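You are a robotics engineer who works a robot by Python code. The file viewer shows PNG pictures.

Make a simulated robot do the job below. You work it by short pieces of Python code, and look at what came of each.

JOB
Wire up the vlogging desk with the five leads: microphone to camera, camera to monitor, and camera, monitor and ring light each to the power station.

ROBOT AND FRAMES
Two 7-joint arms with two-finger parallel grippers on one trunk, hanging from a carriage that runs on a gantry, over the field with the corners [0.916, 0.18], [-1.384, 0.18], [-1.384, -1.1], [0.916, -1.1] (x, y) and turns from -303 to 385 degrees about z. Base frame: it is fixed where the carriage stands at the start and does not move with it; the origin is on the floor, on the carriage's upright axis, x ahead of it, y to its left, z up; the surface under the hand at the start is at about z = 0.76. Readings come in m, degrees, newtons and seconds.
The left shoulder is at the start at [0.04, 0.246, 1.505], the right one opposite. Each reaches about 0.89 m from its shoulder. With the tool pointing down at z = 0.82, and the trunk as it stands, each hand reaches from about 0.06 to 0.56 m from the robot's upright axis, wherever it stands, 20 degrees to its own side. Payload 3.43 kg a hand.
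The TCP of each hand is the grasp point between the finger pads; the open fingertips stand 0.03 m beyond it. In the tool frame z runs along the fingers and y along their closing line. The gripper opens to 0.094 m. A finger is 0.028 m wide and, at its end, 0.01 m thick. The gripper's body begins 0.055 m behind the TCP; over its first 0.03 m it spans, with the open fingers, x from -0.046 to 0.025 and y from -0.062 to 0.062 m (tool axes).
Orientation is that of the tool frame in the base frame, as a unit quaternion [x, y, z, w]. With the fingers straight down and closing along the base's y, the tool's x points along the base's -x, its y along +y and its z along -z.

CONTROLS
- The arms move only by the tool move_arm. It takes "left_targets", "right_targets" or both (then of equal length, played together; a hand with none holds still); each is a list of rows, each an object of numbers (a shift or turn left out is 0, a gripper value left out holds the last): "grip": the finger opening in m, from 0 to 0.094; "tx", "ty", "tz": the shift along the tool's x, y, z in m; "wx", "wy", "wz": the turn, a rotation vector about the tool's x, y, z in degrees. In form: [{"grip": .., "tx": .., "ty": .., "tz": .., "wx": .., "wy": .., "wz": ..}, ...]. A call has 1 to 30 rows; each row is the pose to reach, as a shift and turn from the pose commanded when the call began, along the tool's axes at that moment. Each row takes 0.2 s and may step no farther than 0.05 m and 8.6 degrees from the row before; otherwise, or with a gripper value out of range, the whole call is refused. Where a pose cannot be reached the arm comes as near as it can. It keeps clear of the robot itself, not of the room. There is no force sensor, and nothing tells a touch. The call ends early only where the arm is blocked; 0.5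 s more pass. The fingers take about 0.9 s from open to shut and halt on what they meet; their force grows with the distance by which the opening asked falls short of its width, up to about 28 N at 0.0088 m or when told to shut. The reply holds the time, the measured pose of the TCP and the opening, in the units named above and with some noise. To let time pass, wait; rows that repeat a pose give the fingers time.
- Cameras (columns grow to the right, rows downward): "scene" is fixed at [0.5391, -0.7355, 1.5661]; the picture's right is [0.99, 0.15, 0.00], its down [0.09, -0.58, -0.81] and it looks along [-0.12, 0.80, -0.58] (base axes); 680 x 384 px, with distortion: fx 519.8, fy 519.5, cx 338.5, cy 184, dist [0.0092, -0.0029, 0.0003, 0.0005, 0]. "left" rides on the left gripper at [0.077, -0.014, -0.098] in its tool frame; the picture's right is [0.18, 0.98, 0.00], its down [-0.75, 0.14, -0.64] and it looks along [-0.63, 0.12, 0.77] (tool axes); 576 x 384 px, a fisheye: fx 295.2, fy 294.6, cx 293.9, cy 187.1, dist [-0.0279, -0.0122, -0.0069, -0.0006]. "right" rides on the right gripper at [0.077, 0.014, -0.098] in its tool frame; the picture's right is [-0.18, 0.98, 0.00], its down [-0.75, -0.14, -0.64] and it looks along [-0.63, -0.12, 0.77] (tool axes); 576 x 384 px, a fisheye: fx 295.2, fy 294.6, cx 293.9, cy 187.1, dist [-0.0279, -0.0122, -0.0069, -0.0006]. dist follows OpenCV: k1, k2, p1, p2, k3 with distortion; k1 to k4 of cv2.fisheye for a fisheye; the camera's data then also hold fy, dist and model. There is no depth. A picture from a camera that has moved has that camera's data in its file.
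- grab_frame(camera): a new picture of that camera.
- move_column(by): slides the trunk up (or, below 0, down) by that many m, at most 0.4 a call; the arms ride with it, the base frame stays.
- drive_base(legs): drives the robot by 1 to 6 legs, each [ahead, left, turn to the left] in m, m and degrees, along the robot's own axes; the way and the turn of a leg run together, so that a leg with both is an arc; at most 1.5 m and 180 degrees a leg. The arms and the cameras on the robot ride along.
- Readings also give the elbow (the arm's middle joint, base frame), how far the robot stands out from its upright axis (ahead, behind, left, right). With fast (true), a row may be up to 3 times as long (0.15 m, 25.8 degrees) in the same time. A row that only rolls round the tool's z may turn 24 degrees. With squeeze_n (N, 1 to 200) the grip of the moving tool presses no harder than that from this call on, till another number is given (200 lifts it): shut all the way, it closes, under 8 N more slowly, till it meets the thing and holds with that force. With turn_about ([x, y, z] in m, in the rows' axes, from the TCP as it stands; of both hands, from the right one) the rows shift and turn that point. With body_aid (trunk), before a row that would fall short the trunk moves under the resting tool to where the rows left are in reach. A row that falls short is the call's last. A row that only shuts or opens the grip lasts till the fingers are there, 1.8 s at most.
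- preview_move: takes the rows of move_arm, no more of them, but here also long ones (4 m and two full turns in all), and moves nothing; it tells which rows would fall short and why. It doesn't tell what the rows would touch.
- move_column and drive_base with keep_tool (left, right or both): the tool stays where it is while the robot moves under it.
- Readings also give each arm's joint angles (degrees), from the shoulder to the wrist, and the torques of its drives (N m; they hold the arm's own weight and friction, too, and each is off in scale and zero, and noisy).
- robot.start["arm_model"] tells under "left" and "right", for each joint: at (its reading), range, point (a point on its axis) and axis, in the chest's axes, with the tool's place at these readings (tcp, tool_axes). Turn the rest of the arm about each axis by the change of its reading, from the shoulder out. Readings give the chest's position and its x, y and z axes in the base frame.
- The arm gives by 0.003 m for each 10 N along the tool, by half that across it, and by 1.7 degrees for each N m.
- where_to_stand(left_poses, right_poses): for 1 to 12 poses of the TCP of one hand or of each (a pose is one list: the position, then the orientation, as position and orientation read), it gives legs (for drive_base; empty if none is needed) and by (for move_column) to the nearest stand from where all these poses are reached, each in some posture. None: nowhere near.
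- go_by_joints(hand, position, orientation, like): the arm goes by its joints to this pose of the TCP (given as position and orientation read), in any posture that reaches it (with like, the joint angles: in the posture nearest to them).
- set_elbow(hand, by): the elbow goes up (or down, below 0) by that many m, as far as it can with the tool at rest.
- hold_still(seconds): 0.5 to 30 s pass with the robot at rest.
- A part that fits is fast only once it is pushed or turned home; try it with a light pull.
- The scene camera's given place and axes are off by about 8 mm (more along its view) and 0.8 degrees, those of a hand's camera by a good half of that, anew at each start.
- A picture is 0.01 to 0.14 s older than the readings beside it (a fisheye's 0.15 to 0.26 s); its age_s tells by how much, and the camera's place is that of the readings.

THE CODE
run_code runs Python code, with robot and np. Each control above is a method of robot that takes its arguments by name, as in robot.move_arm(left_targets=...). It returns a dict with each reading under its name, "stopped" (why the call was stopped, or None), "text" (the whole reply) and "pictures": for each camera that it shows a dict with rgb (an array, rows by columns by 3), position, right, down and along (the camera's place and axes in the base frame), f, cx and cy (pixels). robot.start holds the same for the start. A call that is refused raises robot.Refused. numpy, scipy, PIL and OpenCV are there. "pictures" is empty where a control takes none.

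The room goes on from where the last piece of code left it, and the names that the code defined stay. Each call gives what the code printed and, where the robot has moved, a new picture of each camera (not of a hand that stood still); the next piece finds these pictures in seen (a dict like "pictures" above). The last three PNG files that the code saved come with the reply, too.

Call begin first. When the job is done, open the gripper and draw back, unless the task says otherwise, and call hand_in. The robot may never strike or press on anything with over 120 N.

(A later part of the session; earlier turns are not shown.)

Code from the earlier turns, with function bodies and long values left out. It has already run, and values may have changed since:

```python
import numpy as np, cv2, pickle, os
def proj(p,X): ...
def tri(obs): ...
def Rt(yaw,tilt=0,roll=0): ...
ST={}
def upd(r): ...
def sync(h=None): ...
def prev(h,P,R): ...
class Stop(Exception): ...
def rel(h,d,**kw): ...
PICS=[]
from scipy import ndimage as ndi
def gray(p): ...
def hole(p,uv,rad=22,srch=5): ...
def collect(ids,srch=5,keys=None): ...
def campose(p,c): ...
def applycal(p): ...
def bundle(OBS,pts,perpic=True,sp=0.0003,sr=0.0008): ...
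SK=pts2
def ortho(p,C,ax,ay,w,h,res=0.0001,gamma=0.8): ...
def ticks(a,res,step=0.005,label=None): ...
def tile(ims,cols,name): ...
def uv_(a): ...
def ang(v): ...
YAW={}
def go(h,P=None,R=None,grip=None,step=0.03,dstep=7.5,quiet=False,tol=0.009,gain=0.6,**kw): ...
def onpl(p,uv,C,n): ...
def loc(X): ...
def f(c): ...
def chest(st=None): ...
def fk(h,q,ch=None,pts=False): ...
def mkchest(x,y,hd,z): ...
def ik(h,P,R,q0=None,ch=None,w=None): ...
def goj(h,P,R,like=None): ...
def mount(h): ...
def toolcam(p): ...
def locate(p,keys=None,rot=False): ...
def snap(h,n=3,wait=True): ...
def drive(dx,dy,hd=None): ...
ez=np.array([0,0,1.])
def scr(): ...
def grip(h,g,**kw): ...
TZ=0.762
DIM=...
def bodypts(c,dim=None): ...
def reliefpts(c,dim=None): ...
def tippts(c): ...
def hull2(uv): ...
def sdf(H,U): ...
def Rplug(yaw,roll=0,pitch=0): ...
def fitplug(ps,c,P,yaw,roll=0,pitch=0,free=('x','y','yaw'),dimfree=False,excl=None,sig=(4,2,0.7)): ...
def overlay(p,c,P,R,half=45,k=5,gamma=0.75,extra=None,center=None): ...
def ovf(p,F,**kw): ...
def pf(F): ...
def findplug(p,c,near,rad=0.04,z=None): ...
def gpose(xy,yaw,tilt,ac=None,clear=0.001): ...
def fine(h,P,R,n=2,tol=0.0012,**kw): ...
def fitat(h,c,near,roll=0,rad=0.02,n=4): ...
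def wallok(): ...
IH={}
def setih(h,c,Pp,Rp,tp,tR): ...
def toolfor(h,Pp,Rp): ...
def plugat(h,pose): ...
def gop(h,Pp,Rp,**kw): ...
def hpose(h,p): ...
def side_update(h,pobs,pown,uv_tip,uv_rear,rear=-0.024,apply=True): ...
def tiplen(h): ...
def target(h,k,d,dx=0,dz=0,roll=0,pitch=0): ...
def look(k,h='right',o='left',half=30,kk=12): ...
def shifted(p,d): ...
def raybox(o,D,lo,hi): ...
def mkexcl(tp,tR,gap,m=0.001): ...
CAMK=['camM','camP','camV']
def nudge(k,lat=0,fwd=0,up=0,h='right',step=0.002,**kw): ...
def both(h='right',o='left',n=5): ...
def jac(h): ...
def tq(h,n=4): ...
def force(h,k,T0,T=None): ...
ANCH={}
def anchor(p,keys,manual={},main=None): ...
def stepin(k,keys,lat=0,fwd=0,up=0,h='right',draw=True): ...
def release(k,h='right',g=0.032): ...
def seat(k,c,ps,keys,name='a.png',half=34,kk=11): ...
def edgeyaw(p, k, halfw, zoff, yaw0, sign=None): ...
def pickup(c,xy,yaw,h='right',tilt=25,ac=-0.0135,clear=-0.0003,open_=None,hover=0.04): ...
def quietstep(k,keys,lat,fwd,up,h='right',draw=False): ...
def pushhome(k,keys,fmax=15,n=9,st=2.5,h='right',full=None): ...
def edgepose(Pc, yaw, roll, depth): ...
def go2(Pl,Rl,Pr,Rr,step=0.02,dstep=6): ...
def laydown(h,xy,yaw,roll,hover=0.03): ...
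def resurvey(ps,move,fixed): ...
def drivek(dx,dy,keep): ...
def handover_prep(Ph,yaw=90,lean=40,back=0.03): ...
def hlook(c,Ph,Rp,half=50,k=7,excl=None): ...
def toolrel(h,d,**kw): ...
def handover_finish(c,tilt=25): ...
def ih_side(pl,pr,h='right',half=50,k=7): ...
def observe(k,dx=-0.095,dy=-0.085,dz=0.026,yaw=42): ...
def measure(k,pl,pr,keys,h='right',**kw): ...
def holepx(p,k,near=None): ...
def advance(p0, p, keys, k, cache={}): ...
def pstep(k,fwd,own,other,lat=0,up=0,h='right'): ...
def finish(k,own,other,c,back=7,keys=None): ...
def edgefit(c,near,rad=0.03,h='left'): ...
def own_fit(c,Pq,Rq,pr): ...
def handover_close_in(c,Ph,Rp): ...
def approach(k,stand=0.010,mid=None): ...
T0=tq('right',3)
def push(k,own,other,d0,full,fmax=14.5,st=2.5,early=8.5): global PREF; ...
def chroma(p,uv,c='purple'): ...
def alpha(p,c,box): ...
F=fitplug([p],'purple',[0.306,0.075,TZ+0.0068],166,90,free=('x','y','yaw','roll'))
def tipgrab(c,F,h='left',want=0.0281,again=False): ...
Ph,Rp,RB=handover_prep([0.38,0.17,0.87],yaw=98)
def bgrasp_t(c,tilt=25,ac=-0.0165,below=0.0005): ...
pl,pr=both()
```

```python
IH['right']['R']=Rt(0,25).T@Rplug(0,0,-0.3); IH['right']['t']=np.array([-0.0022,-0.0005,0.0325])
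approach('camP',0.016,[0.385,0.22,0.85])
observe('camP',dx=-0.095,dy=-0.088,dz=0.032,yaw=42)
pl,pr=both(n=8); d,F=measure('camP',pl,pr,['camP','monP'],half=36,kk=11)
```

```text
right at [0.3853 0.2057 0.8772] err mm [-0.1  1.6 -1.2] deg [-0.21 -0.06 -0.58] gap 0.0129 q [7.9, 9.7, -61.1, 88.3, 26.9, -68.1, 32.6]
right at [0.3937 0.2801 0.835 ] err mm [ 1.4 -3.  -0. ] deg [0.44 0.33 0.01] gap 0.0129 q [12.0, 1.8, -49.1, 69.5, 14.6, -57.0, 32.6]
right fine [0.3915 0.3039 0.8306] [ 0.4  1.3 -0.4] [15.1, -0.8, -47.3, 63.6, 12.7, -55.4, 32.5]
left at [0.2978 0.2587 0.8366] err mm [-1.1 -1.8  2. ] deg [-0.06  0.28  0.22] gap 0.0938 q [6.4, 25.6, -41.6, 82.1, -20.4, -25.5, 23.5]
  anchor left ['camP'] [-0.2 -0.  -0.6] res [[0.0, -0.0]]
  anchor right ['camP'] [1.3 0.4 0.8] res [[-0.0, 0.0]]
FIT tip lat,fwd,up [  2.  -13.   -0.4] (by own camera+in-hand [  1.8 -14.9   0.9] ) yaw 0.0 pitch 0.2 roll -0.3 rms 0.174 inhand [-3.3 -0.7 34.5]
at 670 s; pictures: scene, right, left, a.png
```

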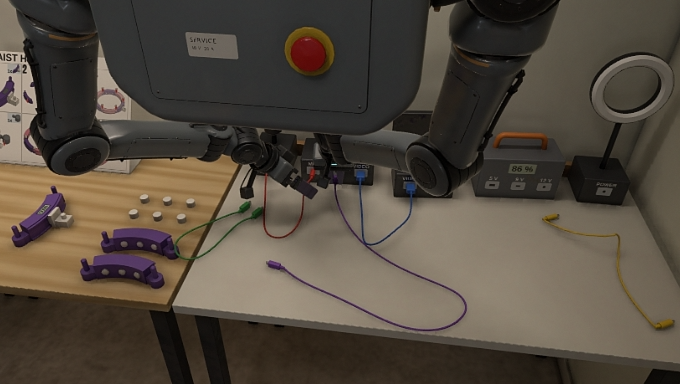

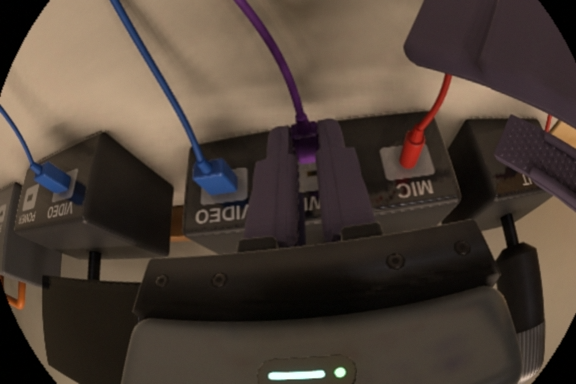

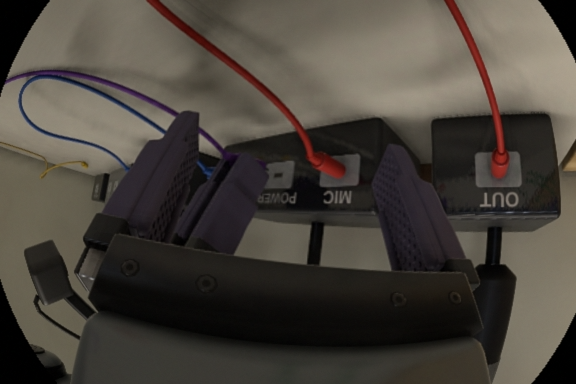

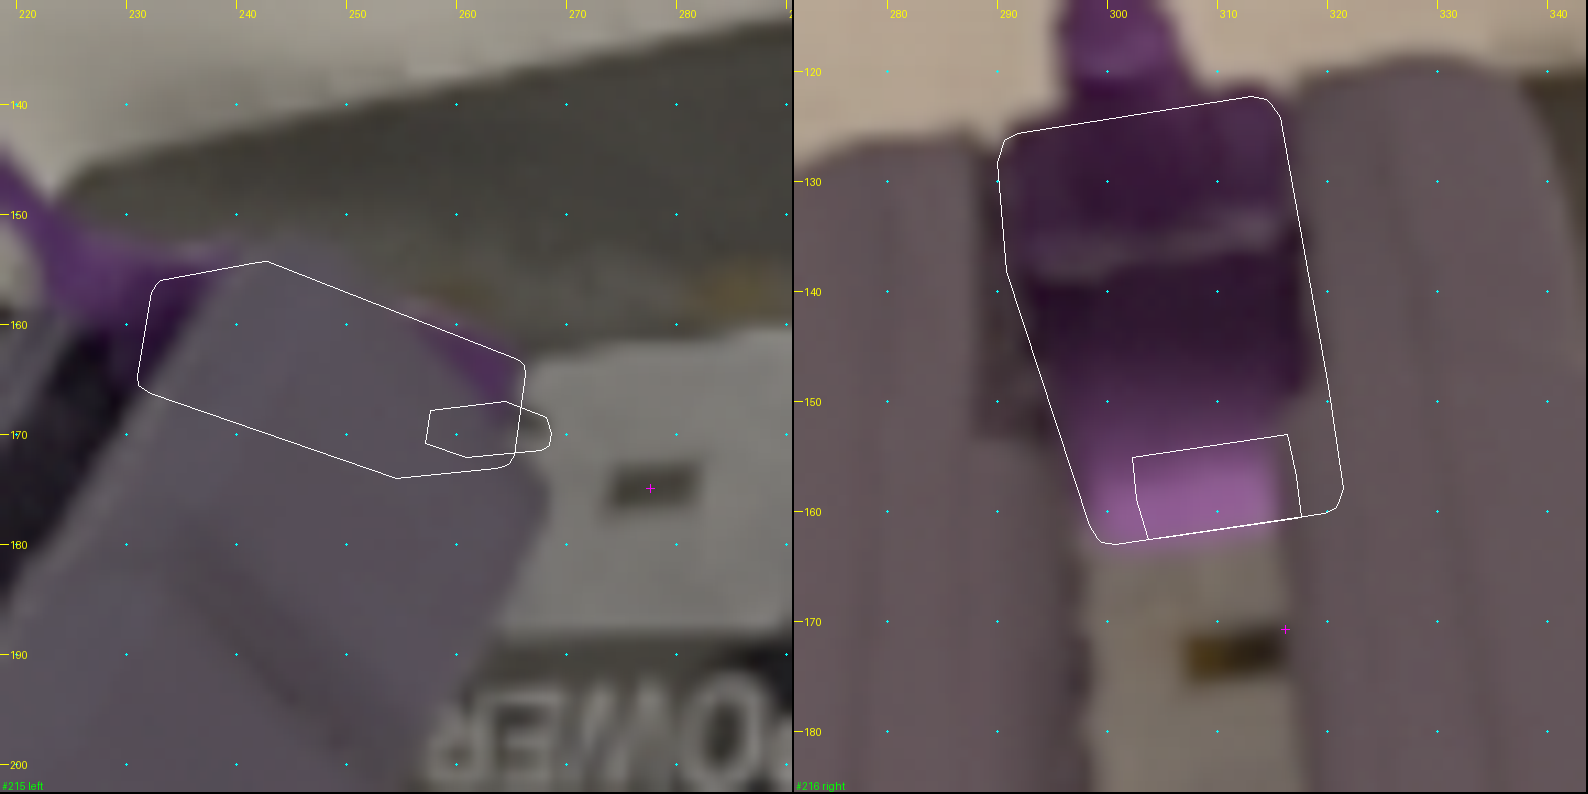

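```python
LAB={}
def addlabel(name,k,refid,keys,dx=0,dz=0.0195,w=0.022,h=0.011):
    import io,contextlib
    with contextlib.redirect_stdout(io.StringIO()): q=_anchor0(PICS[refid],keys,{},k)
    e=uv_(YAW[k]-90); C=SK[k]+e*dx+ez*dz; SK[name]=C
    T=cv2.cvtColor(ortho(q,C,e,-ez,w,h,0.00025,1.0),cv2.COLOR_RGB2GRAY).astype(np.float32); LAB[name]=dict(T=ndi.gaussian_filter(T,1.0),e=e,w=w,h=h)
def findlabel(p,name,m=0.004,thr=0.8):
    L=LAB[name]; C=SK[name]; u=proj(p,C)[0]
    if not(15<u[0]<560 and 10<u[1]<250): return None
    I=ndi.gaussian_filter(cv2.cvtColor(ortho(p,C,L['e'],-ez,L['w']+2*m,L['h']+2*m,0.00025,1.0),cv2.COLOR_RGB2GRAY).astype(np.float32),1.0)
    M=cv2.matchTemplate(I,L['T'],cv2.TM_CCOEFF_NORMED); iy,ix=np.unravel_index(M.argmax(),M.shape)
    if M.max()<thr or min(iy,ix)==0 or iy==M.shape[0]-1 or ix==M.shape[1]-1: return None
    sub=lambda a,b,c:0.5*(a-c)/(a-2*b+c)
    x=ix+sub(*M[iy,ix-1:ix+2])-(M.shape[1]-1)/2; y=iy+sub(*M[iy-1:iy+2,ix])-(M.shape[0]-1)/2
    return proj(p,C+L['e']*x*0.00025-ez*y*0.00025)[0]
src=open('lib4.py').read(); exec(src[src.index('def anchor'):src.index('def raybox')].replace('def anchor','def _anchor0'))
def _anchor(p,keys,manual={},main=None):
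    man=dict(manual)
    for n in keys:
        if n in LAB:
            u=findlabel(p,n)
            if u is not None: man[n]=u
    return _anchor0(p,[k for k in keys if k not in LAB] or ['none'],man,main)
def holepx(p,k,near=None):
    if k in LAB: return findlabel(p,k,0.006)
    h=hole(p,proj(p,SK[k])[0] if near is None else near,srch=6); return None if h is None else h[0]
addlabel('LcM','camM',13,CAMK,w=0.028); addlabel('LcVa','camV',16,CAMK,dx=-0.011); addlabel('LcVb','camV',16,CAMK,dx=0.011)
addlabel('LcPa','camP',16,CAMK,dx=-0.012); addlabel('LcPb','camP',16,CAMK,dx=0.012)
tile([np.dstack([cv2.resize(L['T'],(264,132))]*3).clip(0,255).astype(np.uint8) for L in LAB.values()],5,'b.png')
CL=['LcM','LcVa','LcVb','LcPa','LcPb']
ANCH.pop('left'); d,F=measure('camP',pl,pr,CL,manl={'camP':holepx(pl,'camP')},half=36,kk=11)
```

```text
anchor left ['camP', 'LcM', 'LcPa', 'LcPb'] [ 0.8  0.8 -0.8] res [[0.2, -0.0], [-0.7, 0.1], [-0.4, -0.0], [-0.1, -0.0]]
  anchor right ['LcM', 'LcVa', 'LcVb'] [-0.1 -0.3 -0. ] res [[0.0, -0.1], [-0.1, -0.0], [0.0, 0.1]]
FIT tip lat,fwd,up [  0.3 -15.4  -0.1] (by own camera+in-hand [  0.2 -15.5  -0. ] ) yaw 0.1 pitch 0.2 roll -0.3 rms 0.176 inhand [-2.3 -0.5 32.7]
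at 670 s; pictures: b.png, a.png
```

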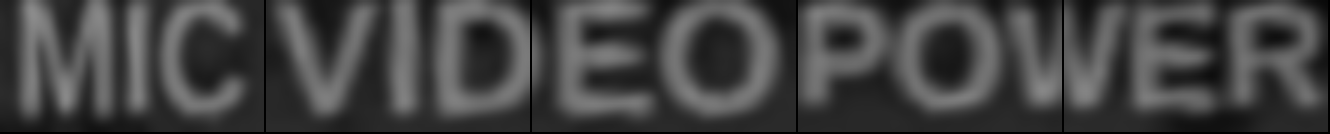

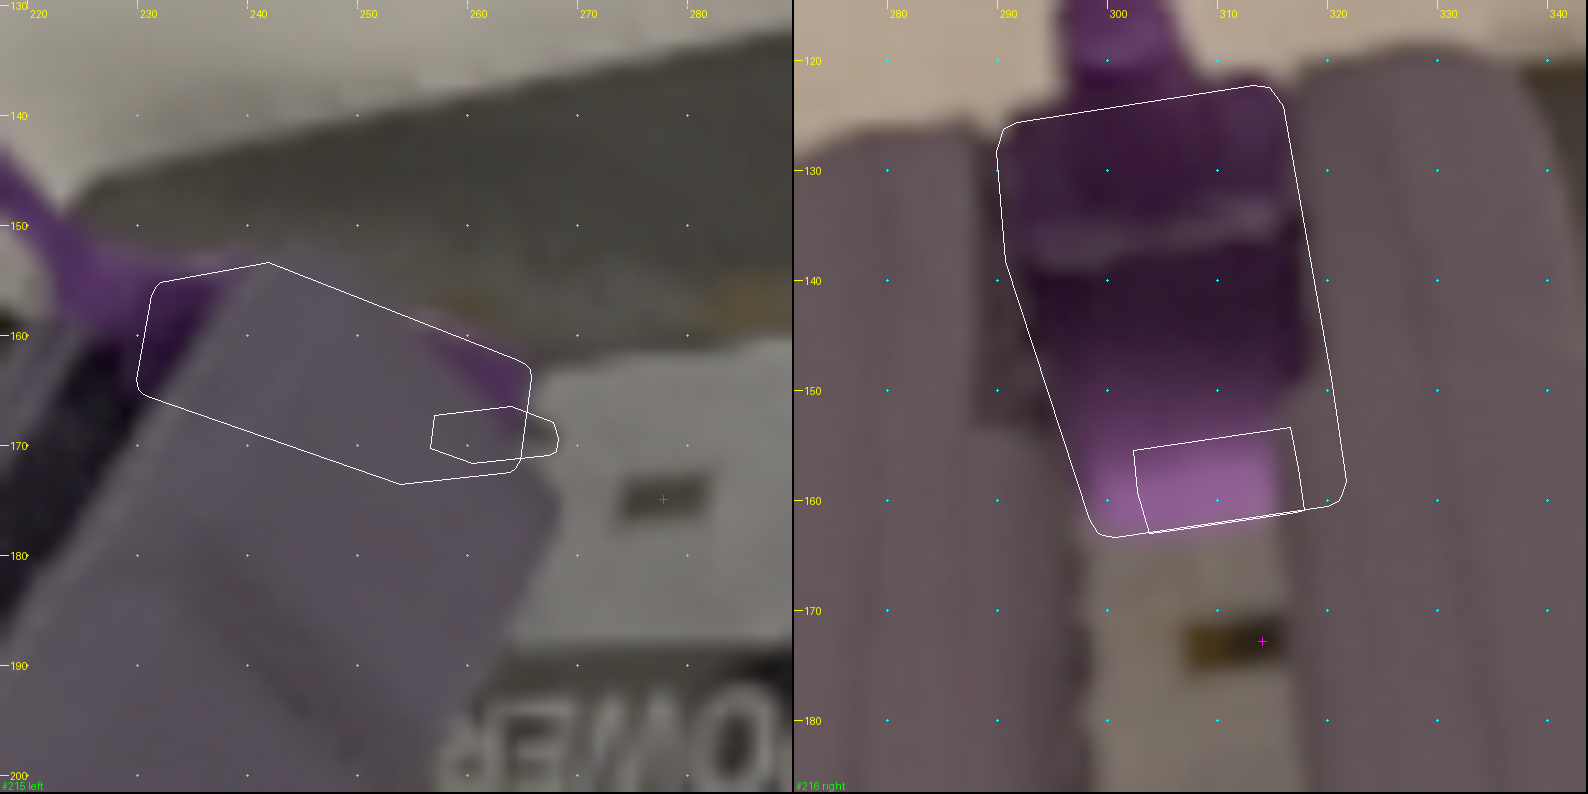

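```python
def anchor(p,keys,manual={},main=None):
    q=_anchor(p,keys,manual,main)
    if np.abs(q['d']).max()>0: ANCH[p['cam']]=q; return q
    A=ANCH.get(p['cam'])
    if A is not None and np.allclose(A['cmd'][0],p['cmd'][0],atol=1e-5):
        for k in('position','right','down','along','d'): q[k]=A[k]
    return q
def align(k,keys,d,lat0=0.25,up0=0.0,stand=4.0,tol=0.45):
    global T0
    T0=tq('right',3); d=d*1000
    d,Fv=quietstep(k,keys,lat0-d[0],-d[1]-stand-2,up0-d[2],draw=True); d=d*1000
    for i in range(6):
        ok=abs(d[0]-lat0)<tol and abs(d[2]-up0)<tol
        if ok and d[1]>-stand-0.5: return d,True
        d,Fv=quietstep(k,keys,(lat0-d[0])*0.8,float(np.clip(-d[1]-stand+1.5,-2,2.5)),(up0-d[2])*0.8,draw=True); d=d*1000
    return d,abs(d[0]-lat0)<0.7 and abs(d[2]-up0)<0.7
d,F=measure('camP',pl,pr,CL,update=True,draw=False)
d,ok=align('camP',CL,d)
if ok: push('camP',['LcM','LcVa','LcVb'],[],d[1],6,st=2.0,early=8)
```

```text
anchor left ['LcM', 'LcPa', 'LcPb'] [ 1.1  0.6 -0.7] res [[-0.3, 0.1], [0.0, -0.1], [0.3, -0.1]]
  anchor right ['LcM', 'LcVa', 'LcVb'] [-0.1 -0.3 -0. ] res [[0.0, -0.1], [-0.1, -0.0], [0.0, 0.1]]
FIT tip lat,fwd,up [  0.2 -15.6   0.1] (by own camera+in-hand [  0.2 -15.5  -0. ] ) yaw 0.1 pitch 0.2 roll -0.3 rms 0.179 inhand [-2.2 -0.5 32.4]
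step 9.6 tip [ 0.6 -7.8 -0.1] F [-0.2  0.5 -0.2] tcp [0.3917 0.313  0.8307]
step 2.5 tip [-1.2 -5.1  0.3] F [-0.1  0.4 -0. ] tcp [0.3891 0.3157 0.8308]
step 2.5 tip [ 0.2 -2.8  0.4] F [ 0.2  0.7 -1.2] tcp [0.3902 0.3177 0.8305]
step 2.0 F [-0.5  2.8 -1.3] tcp adv 1.5 rel device [('LcM', 1.0, 0.0), ('LcVa', 1.1, 0.1), ('LcVb', 1.2, 0.0)] rel others []
step 2.0 F [-0.   5.8 -2.5] tcp adv 3.2 rel device [('LcM', 2.0, 0.3), ('LcVa', 2.6, 0.2), ('LcVb', 2.6, 0.2)] rel others []
step 2.0 F [-0.3  7.6 -2.9] tcp adv 3.1 rel device [('LcM', 3.1, 0.3), ('LcVa', 3.6, 0.2), ('LcVb', 3.7, 0.2)] rel others []
step 2.0 F [-2.   9.7 -3.7] tcp adv 4.6 rel device [('LcM', 3.6, 0.3), ('LcVa', 4.6, 0.2), ('LcVb', 4.6, 0.1)] rel others []
depth 1.5 of 6.0
at 687 s; pictures: scene, right, a.png
```

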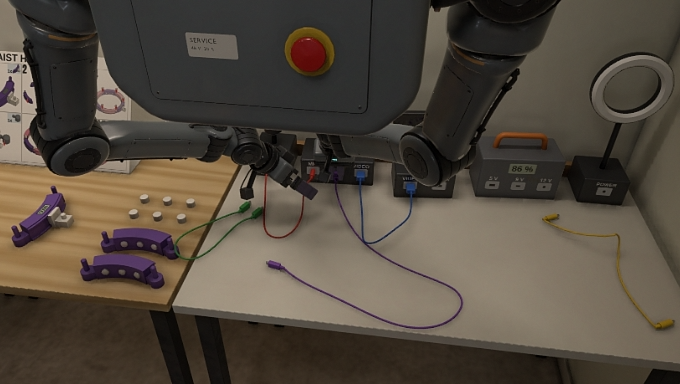

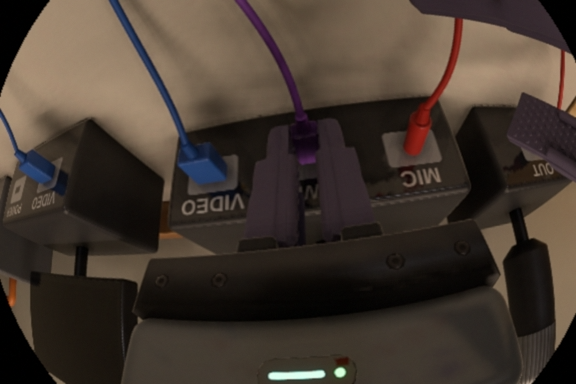

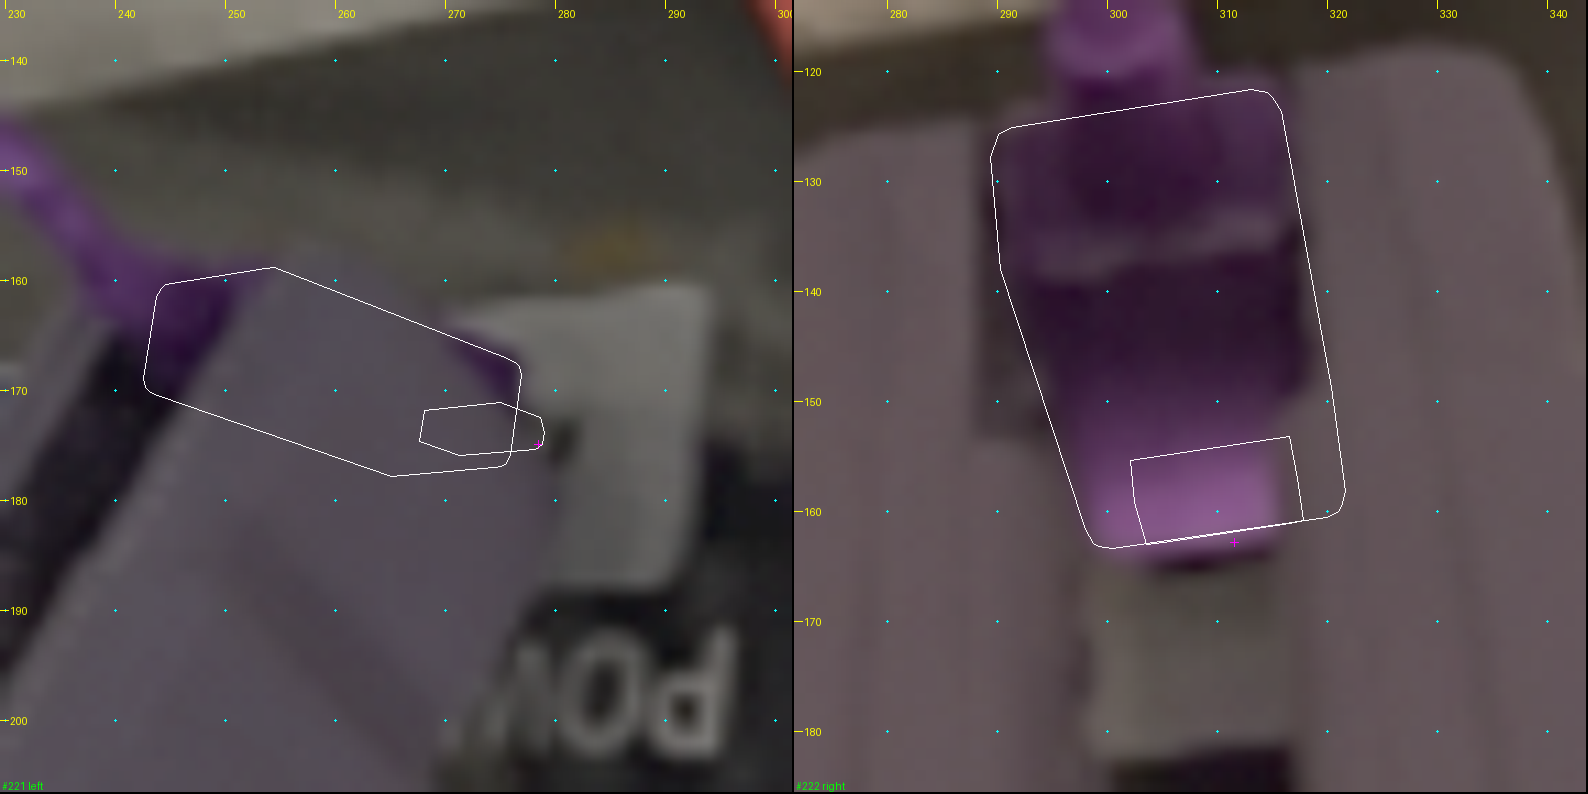

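```python
pl,pr=both(); d,F=measure('camP',pl,pr,CL,half=36,kk=11)
if abs(d[0])<0.001 and abs(d[2])<0.0012 and d[1]>0.0008:
    for i in range(5):
        Fv,a,b,pr=pstep('camP',2,['LcM','LcVa','LcVb'],[])
        if Fv[1]>14.5: break
    pl,pr=both(); d,F=measure('camP',pl,pr,CL,half=36,kk=11)
```

```text
anchor left ['LcM', 'LcPa'] [ 1.5 -0.1 -0.3] res [[-0.1, 0.0], [0.1, -0.1]]
  anchor right ['LcM', 'LcVa', 'LcVb'] [ 0.2 -0.8  0.4] res [[0.0, -0.1], [-0.1, -0.0], [0.1, 0.1]]
FIT tip lat,fwd,up [-0.1  1.2  0.5] (by own camera+in-hand [-0.1  2.7 -0.3] ) yaw 0.0 pitch -0.2 roll -0.4 rms 0.159 inhand [-1.1 -0.5 31. ]
step 2.0 F [-1.1 11.8 -4.8] tcp adv 4.1 rel device [('LcM', 4.3, 0.3), ('LcVa', 5.2, 0.2), ('LcVb', 5.2, 0.1)] rel others []
step 2.0 F [-1.   9.8 -5.3] tcp adv 8.5 rel device [('LcM', 7.5, 0.3), ('LcVa', 7.9, 0.2), ('LcVb', 8.0, 0.2)] rel others []
step 2.0 F [-1.5 14.6 -8.7] tcp adv 8.4 rel device [('LcM', 7.4, 0.2), ('LcVa', 8.1, 0.2), ('LcVb', 8.1, 0.2)] rel others []
  anchor left ['LcM'] [ 1.1 -0.3  0.4] res [[-0.0, 0.0]]
  anchor right ['LcM', 'LcVa', 'LcVb'] [ 0.2 -0.9  0.7] res [[0.0, -0.0], [-0.1, -0.1], [0.0, 0.1]]
FIT tip lat,fwd,up [-0.1  4.7  0.5] (by own camera+in-hand [-0.1  6.4 -0.4] ) yaw 0.1 pitch -0.4 roll -0.3 rms 0.148 inhand [-1.1 -0.5 30.8]
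at 694 s; pictures: scene, right, a.png
```

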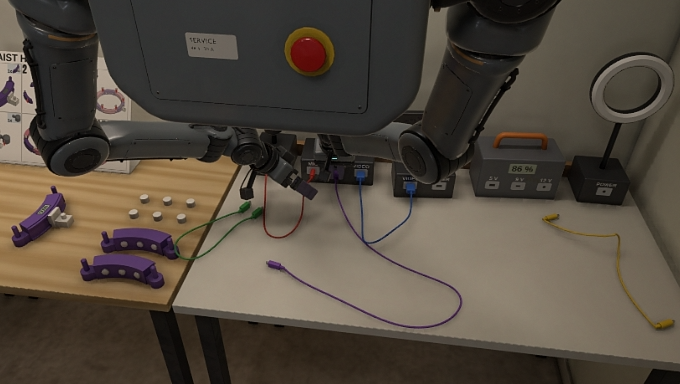

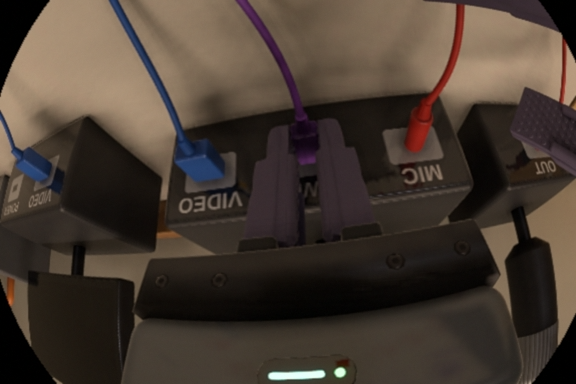

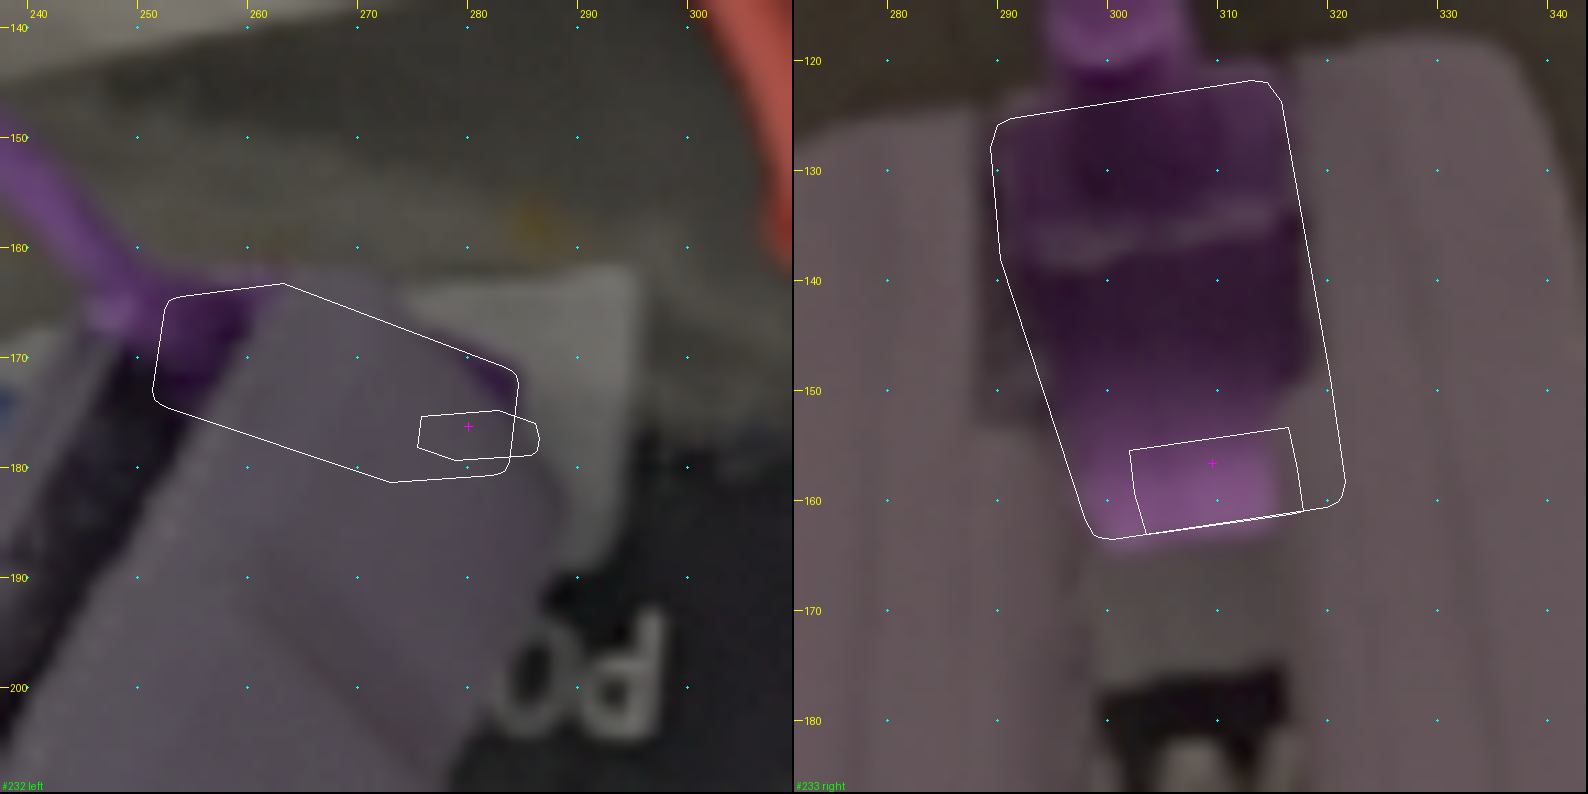

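```python
finish('camP',['LcM','LcVa','LcVb'],[],'purple',keys=CL)
```

```text
step -7.0 F [-0.4  0.7 -2.8] tcp adv 8.3 rel device [('LcM', 7.4, 0.3), ('LcVa', 7.7, 0.3), ('LcVb', 7.8, 0.2)] rel others []
step -2.0 F [ 1.7 -3.1 -0.6] tcp adv 7.3 rel device [('LcM', 7.4, 0.4), ('LcVa', 7.4, 0.3), ('LcVb', 7.5, 0.4)] rel others []
right gap 0.0317 pos [0.3907 0.3253 0.8295] tq [12.57, -6.56, 1.9, 8.83, 0.51, 0.25, 0.09]
  anchor left ['LcM', 'LcPa', 'LcPb'] [1.3 0.6 0.1] res [[-0.3, 0.1], [0.0, -0.0], [0.3, -0.0]]
  anchor right ['LcM', 'LcVb', 'LcPa', 'LcPb'] [-0.  -0.2  0.2] res [[0.1, -0.0], [0.1, 0.1], [-0.1, -0.1], [-0.1, -0.0]]
at 702 s; pictures: scene, right, a.png
```

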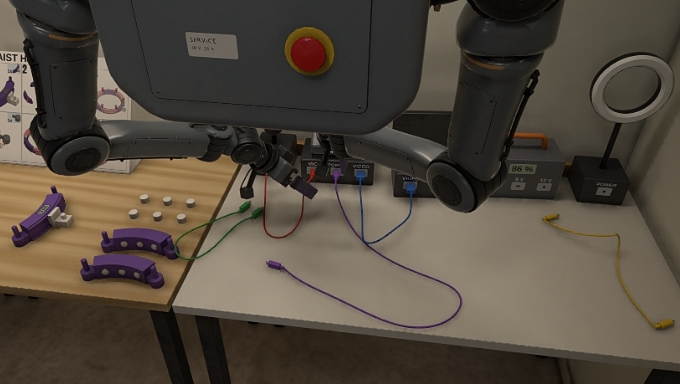

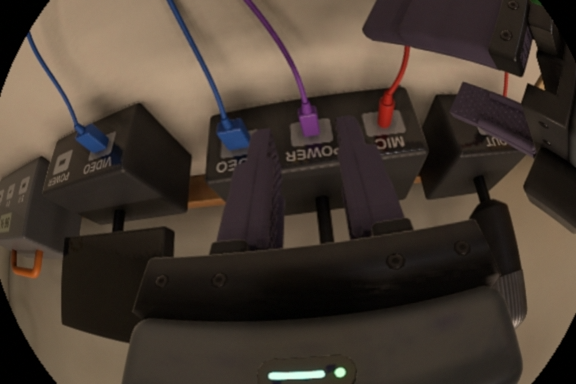

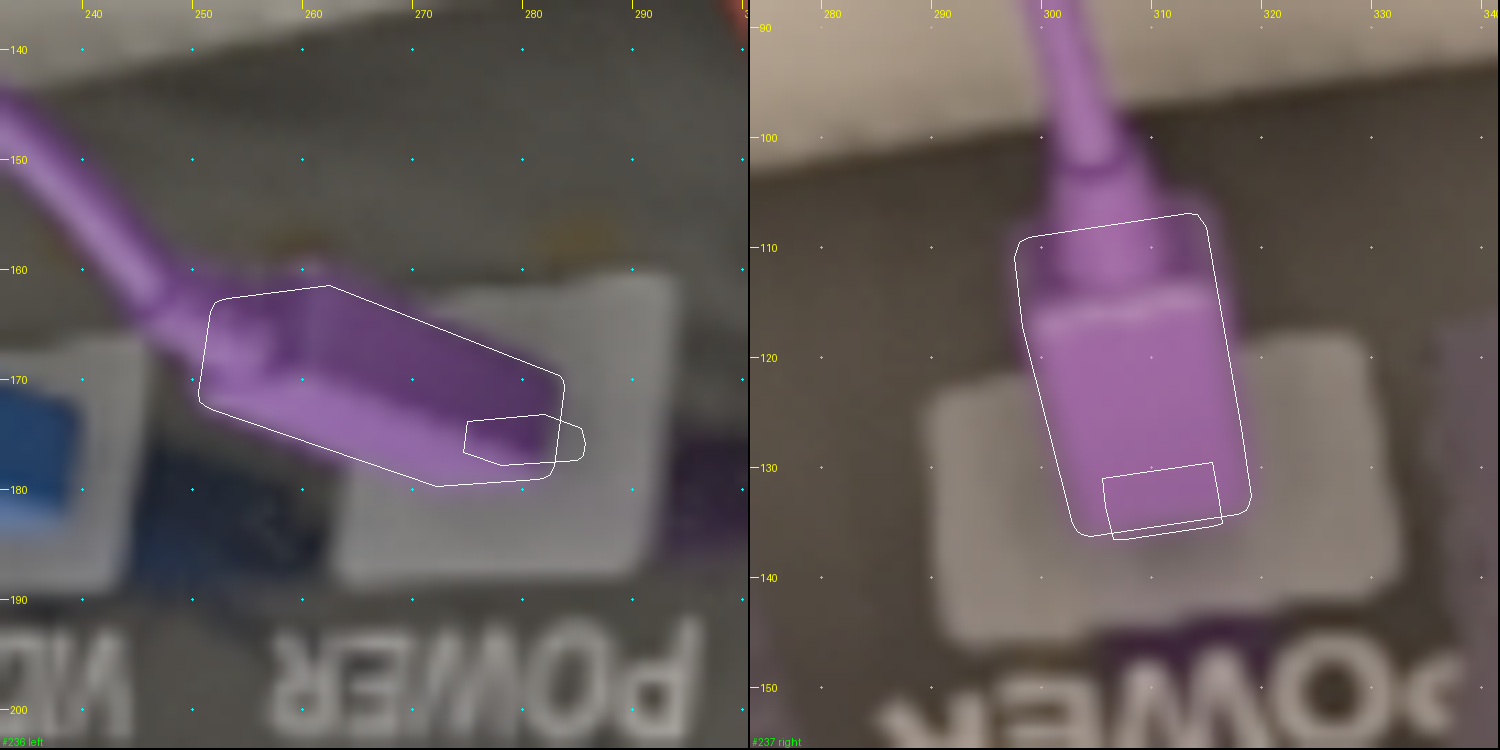

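```python
DIM['purple']=[0.0277,0.0137,0.0089,0.006]
go('right',[0.60,0.12,0.96],Rt(90,20),quiet=True)
go('left',[0.27,0.16,0.93],Rt(70,20),quiet=True)
goj('left',[0.28,0.10,0.93],Rt(130,0))
go('left',[0.29,0.04,0.84],Rt(160,0),grip=0.04)
p,F=edgefit('purple',[0.297,0.036],0.015)
tile([ovf(p,F)]+tipgrab('purple',F,want=0.0283),3,'a.png')
```

```text
left goj at [0.2812 0.0994 0.9289] err [ 1.2 -0.6 -1.1] q [-17.3, 8.8, -26.4, 115.1, -1.6, -95.6, 69.8] wanted [-17.   9. -26. 115.  -1. -96.  69.]
left at [0.2884 0.0408 0.8387] err mm [-1.6  0.8 -1.3] deg [-0.21  0.15 -0.28] gap 0.0398 q [-21.0, 12.7, -35.8, 104.2, 14.1, -79.9, 94.0]
purple [0.2958 0.036  0.7689] yaw 165.9 roll 88.5 pitch 0.0 dim [27.7 13.7  8.9] rms 0.068
left fine [0.2678 0.0425 0.7934] [-0.6 -0.4  0.9] [-22.7, 8.1, -28.1, 96.1, 12.5, -71.8, 93.3]
 err [1.5 0.9 0. ] yaw 165.8 z 0.7923
 err [-0.7  0.4  0. ] yaw 165.9 z 0.7932
 err [-0.   0.1  0. ] yaw 165.8 z 0.7935
left gap 0.0013 pos [0.2692 0.0417 0.7941] tq [1.09, -2.13, -0.79, 8.51, -0.03, -0.07, -0.06]
in hand [0.0283 0.0005 0.0257]
at 718 s; pictures: scene, right, left, a.png
```

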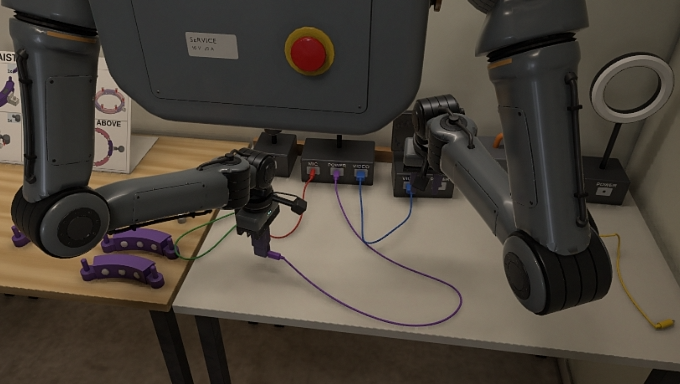

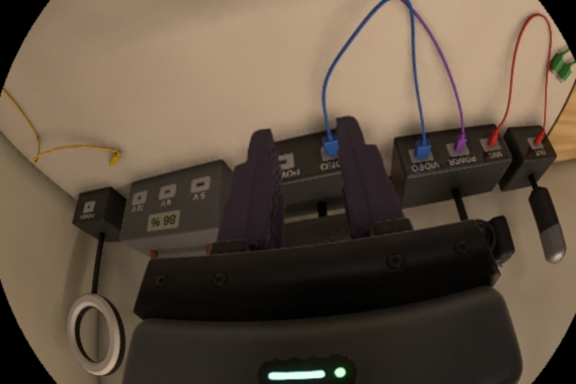

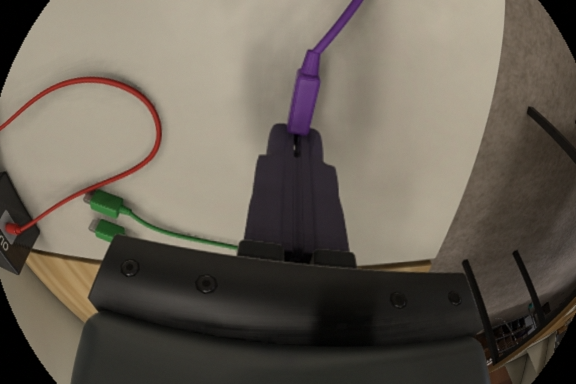

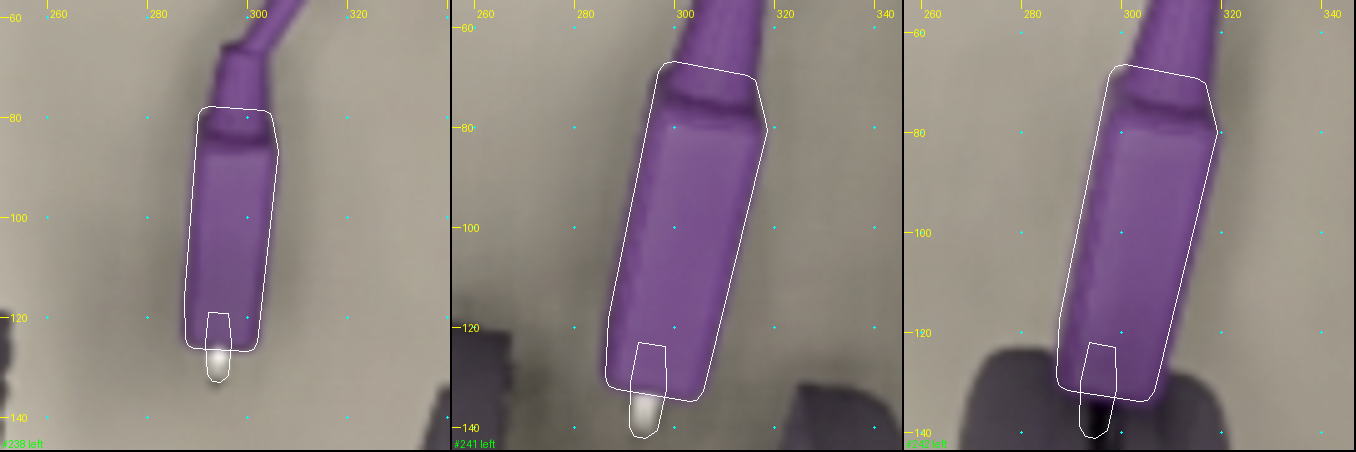

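```python
go('left',[0.29,0.07,0.87],Rt(155,5),step=0.012,quiet=True)
r=upd(robot.move_column(by=0.09)); sync()
go('left',[0.38,0.16,1.03],Rt(135,20),step=0.012,dstep=4)
drive(0.15,0.0)
go('left',[0.54,0.22,1.06],Rt(110,20),step=0.012,dstep=4)
```

```text
left at [0.381  0.1608 1.0305] err mm [1.  0.8 0.5] deg [-0.01  0.31  0.25] gap 0.0013 q [17.6, 12.9, -69.3, 98.9, 12.4, -101.7, 100.1]
base [0.5383, -0.1902, 89.5] None L [0.5322 0.1607 1.0308] R [0.7485 0.1229 1.0523] [0.387, 0.162, 0.361, 0.409]
left at [0.5373 0.2201 1.0602] err mm [-2.7  0.1  0.2] deg [-0.23 -0.04  0.18] gap 0.0013 q [16.1, 11.1, -57.0, 99.5, 1.4, -94.7, 75.7]
at 728 s; pictures: scene, right, left
```

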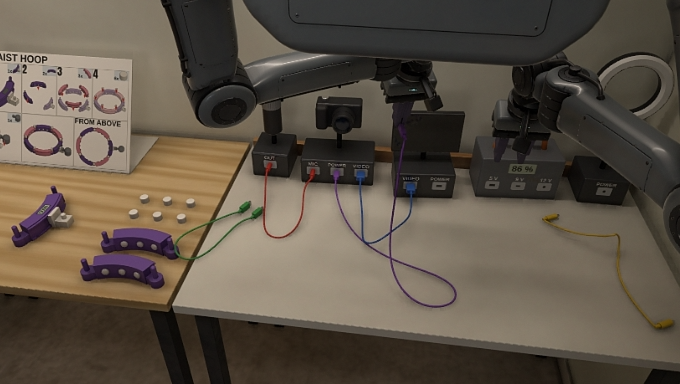

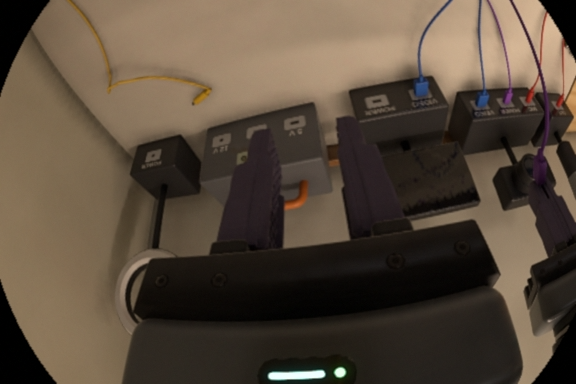

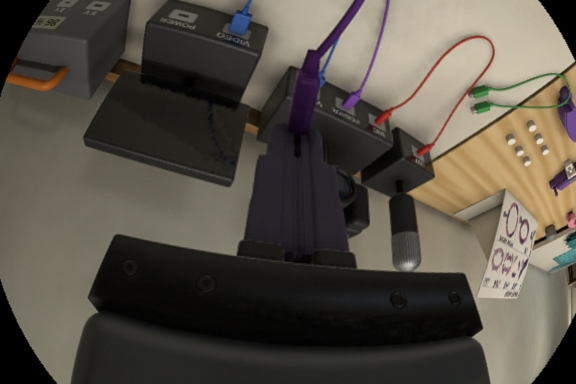

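```python
drive(0.13,0.0); wallok()
go('left',[0.68,0.21,0.99],Rt(90,10),step=0.012,dstep=4,quiet=True)
r=upd(robot.move_column(by=-0.08)); sync(); wallok()
Ph,Rp,RB=handover_prep([0.67,0.17,0.87],yaw=90); wallok()
t=handover_close_in('purple',Ph,Rp); wallok()
```

```text
base [0.6725, -0.1878, 89.7] None L [0.6683 0.2198 1.0593] R [0.8794 0.1224 1.0527] [0.436, 0.162, 0.355, 0.409]
  right side at 1.081 elbow [1.0108, -0.2793, 1.2285]
  right side at 1.085 elbow [1.0136, -0.2761, 1.1526]
left at [0.6551 0.1984 0.8895] err mm [ 1.2  0.1 -0.5] deg [ 0.16  0.05 -0.2 ] gap 0.0013 q [7.6, 8.9, -18.7, 77.4, -68.8, -37.2, 84.2]
right at [0.7517 0.1151 0.9387] err mm [-1.7 -0.8 -1.2] deg [ 0.   -0.27  0.16] gap 0.0298 q [-27.6, 12.5, -5.7, 109.5, -48.1, -23.3, 68.7]
every row is in reach
right at [0.7114 0.1408 0.9053] err mm [-0.3 -0.5  0.3] deg [ 0.07 -0.11  0.25] gap 0.0298 q [-21.4, 7.8, -10.7, 99.2, -42.6, -24.0, 62.4]
  right side at 1.024 elbow [0.9594, -0.244, 1.1251]
purple [0.6704 0.1707 0.8701] yaw 81.8 roll 50.0 pitch -10.4 dim [27.7 13.7  8.9] rms 0.252
plug in right tool [-4.  -0.5 61.8] want [-3.   0.  31.5] rot [ 4.8  0.4 12.5]
own fit [-3.5 -1.2 29.9] rms 0.289
  right side at 1.010 elbow [0.946, -0.2305, 1.1241]
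at 744 s; pictures: scene, right, left, a.png
```

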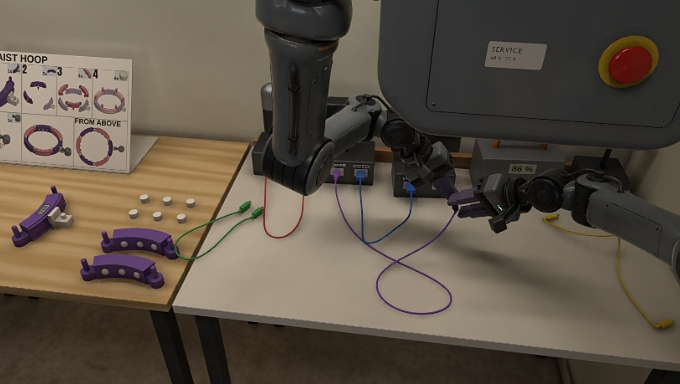

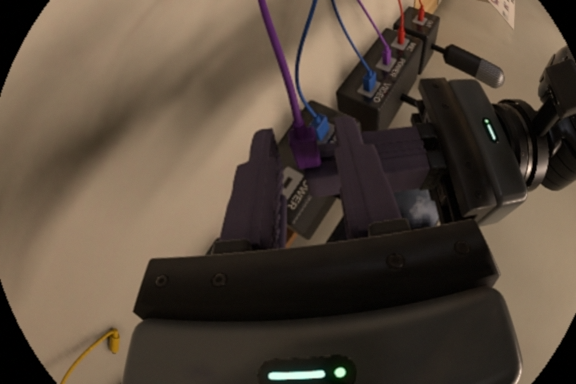

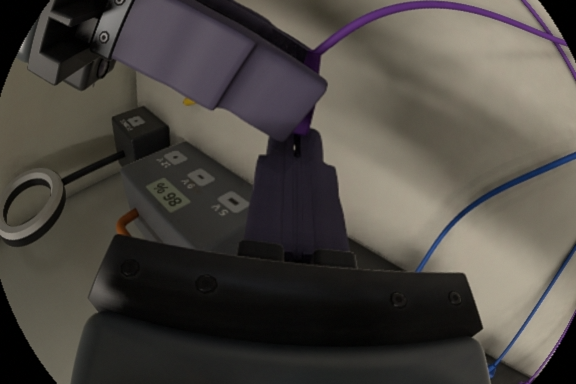

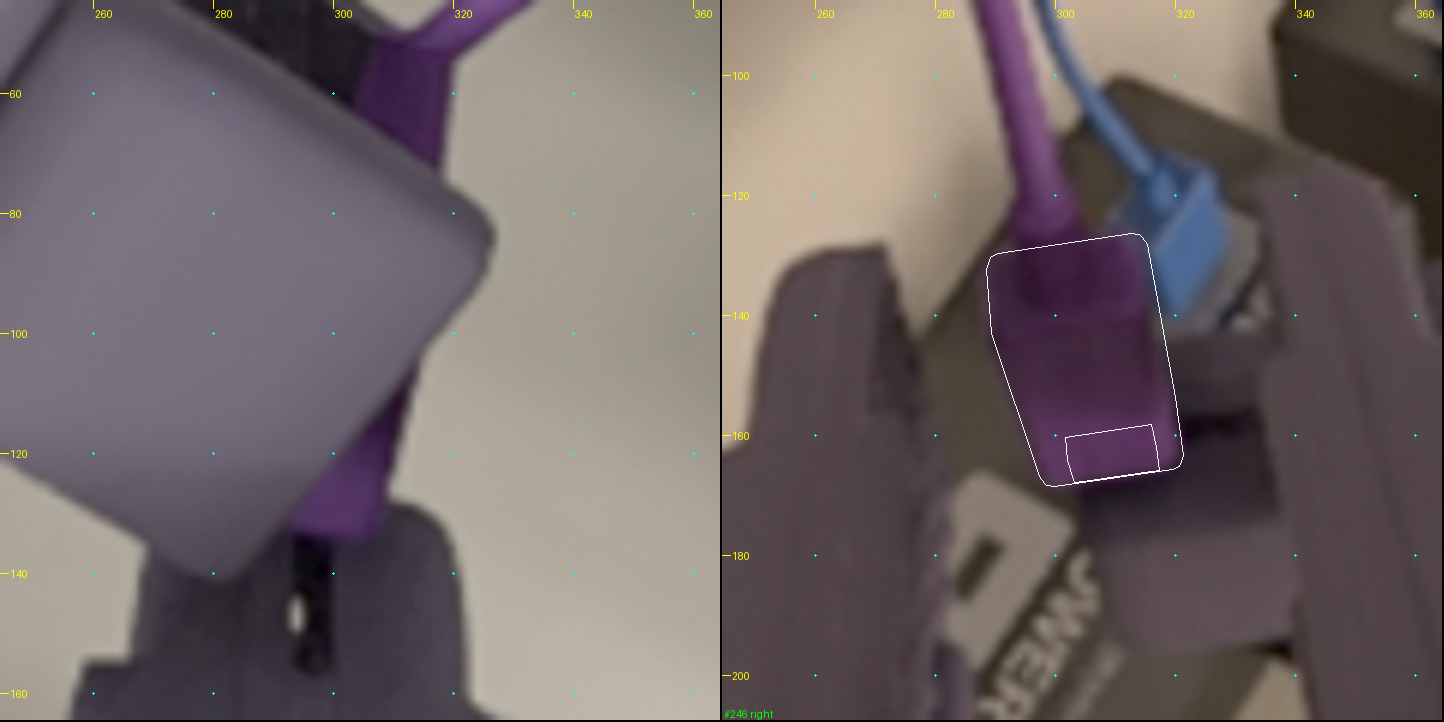

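```python
toolrel('right',[-0.0012,-0.0006,-0.0003],step=0.005)
handover_finish('purple')
pl,pr=both(); ims=ih_side(pl,pr)
go('left',[0.52,0.14,0.95],Rt(60,25))
PSK=['v5','v9','v12']
addlabel('L5','v5',2,PSK,w=0.024); addlabel('L9','v9',2,PSK,w=0.024); addlabel('L12','v12',3,PSK,w=0.028)
tile(ims,2,'b.png')
tile([np.dstack([cv2.resize(LAB[n]['T'],(264,132))]*3).clip(0,255).astype(np.uint8) for n in('L5','L9','L12')],3,'a.png')
```

```text
right gap 0.0126 pos [0.6932 0.1536 0.8875] tq [3.38, -2.96, -0.95, 9.91, -0.64, 1.24, 0.16]
left gap 0.0204 pos [0.6549 0.1984 0.8893] tq [10.7, -1.09, 2.2, 7.99, -0.08, 0.63, 0.02]
purple [-0.0004  0.0003 -0.0015] yaw 0.0 roll 0.0 pitch 1.0 dim [27.7 13.7  8.9] rms 0.243
[-0.002  -0.0003  0.0336]
left at [0.5214 0.1385 0.9494] err mm [ 1.4 -1.5 -0.6] deg [0.01 0.28 0.33] gap 0.0941 q [-2.9, 44.3, -41.0, 120.2, -33.9, -56.7, 61.4]
at 752 s; pictures: scene, right, left, b.png, a.png
```

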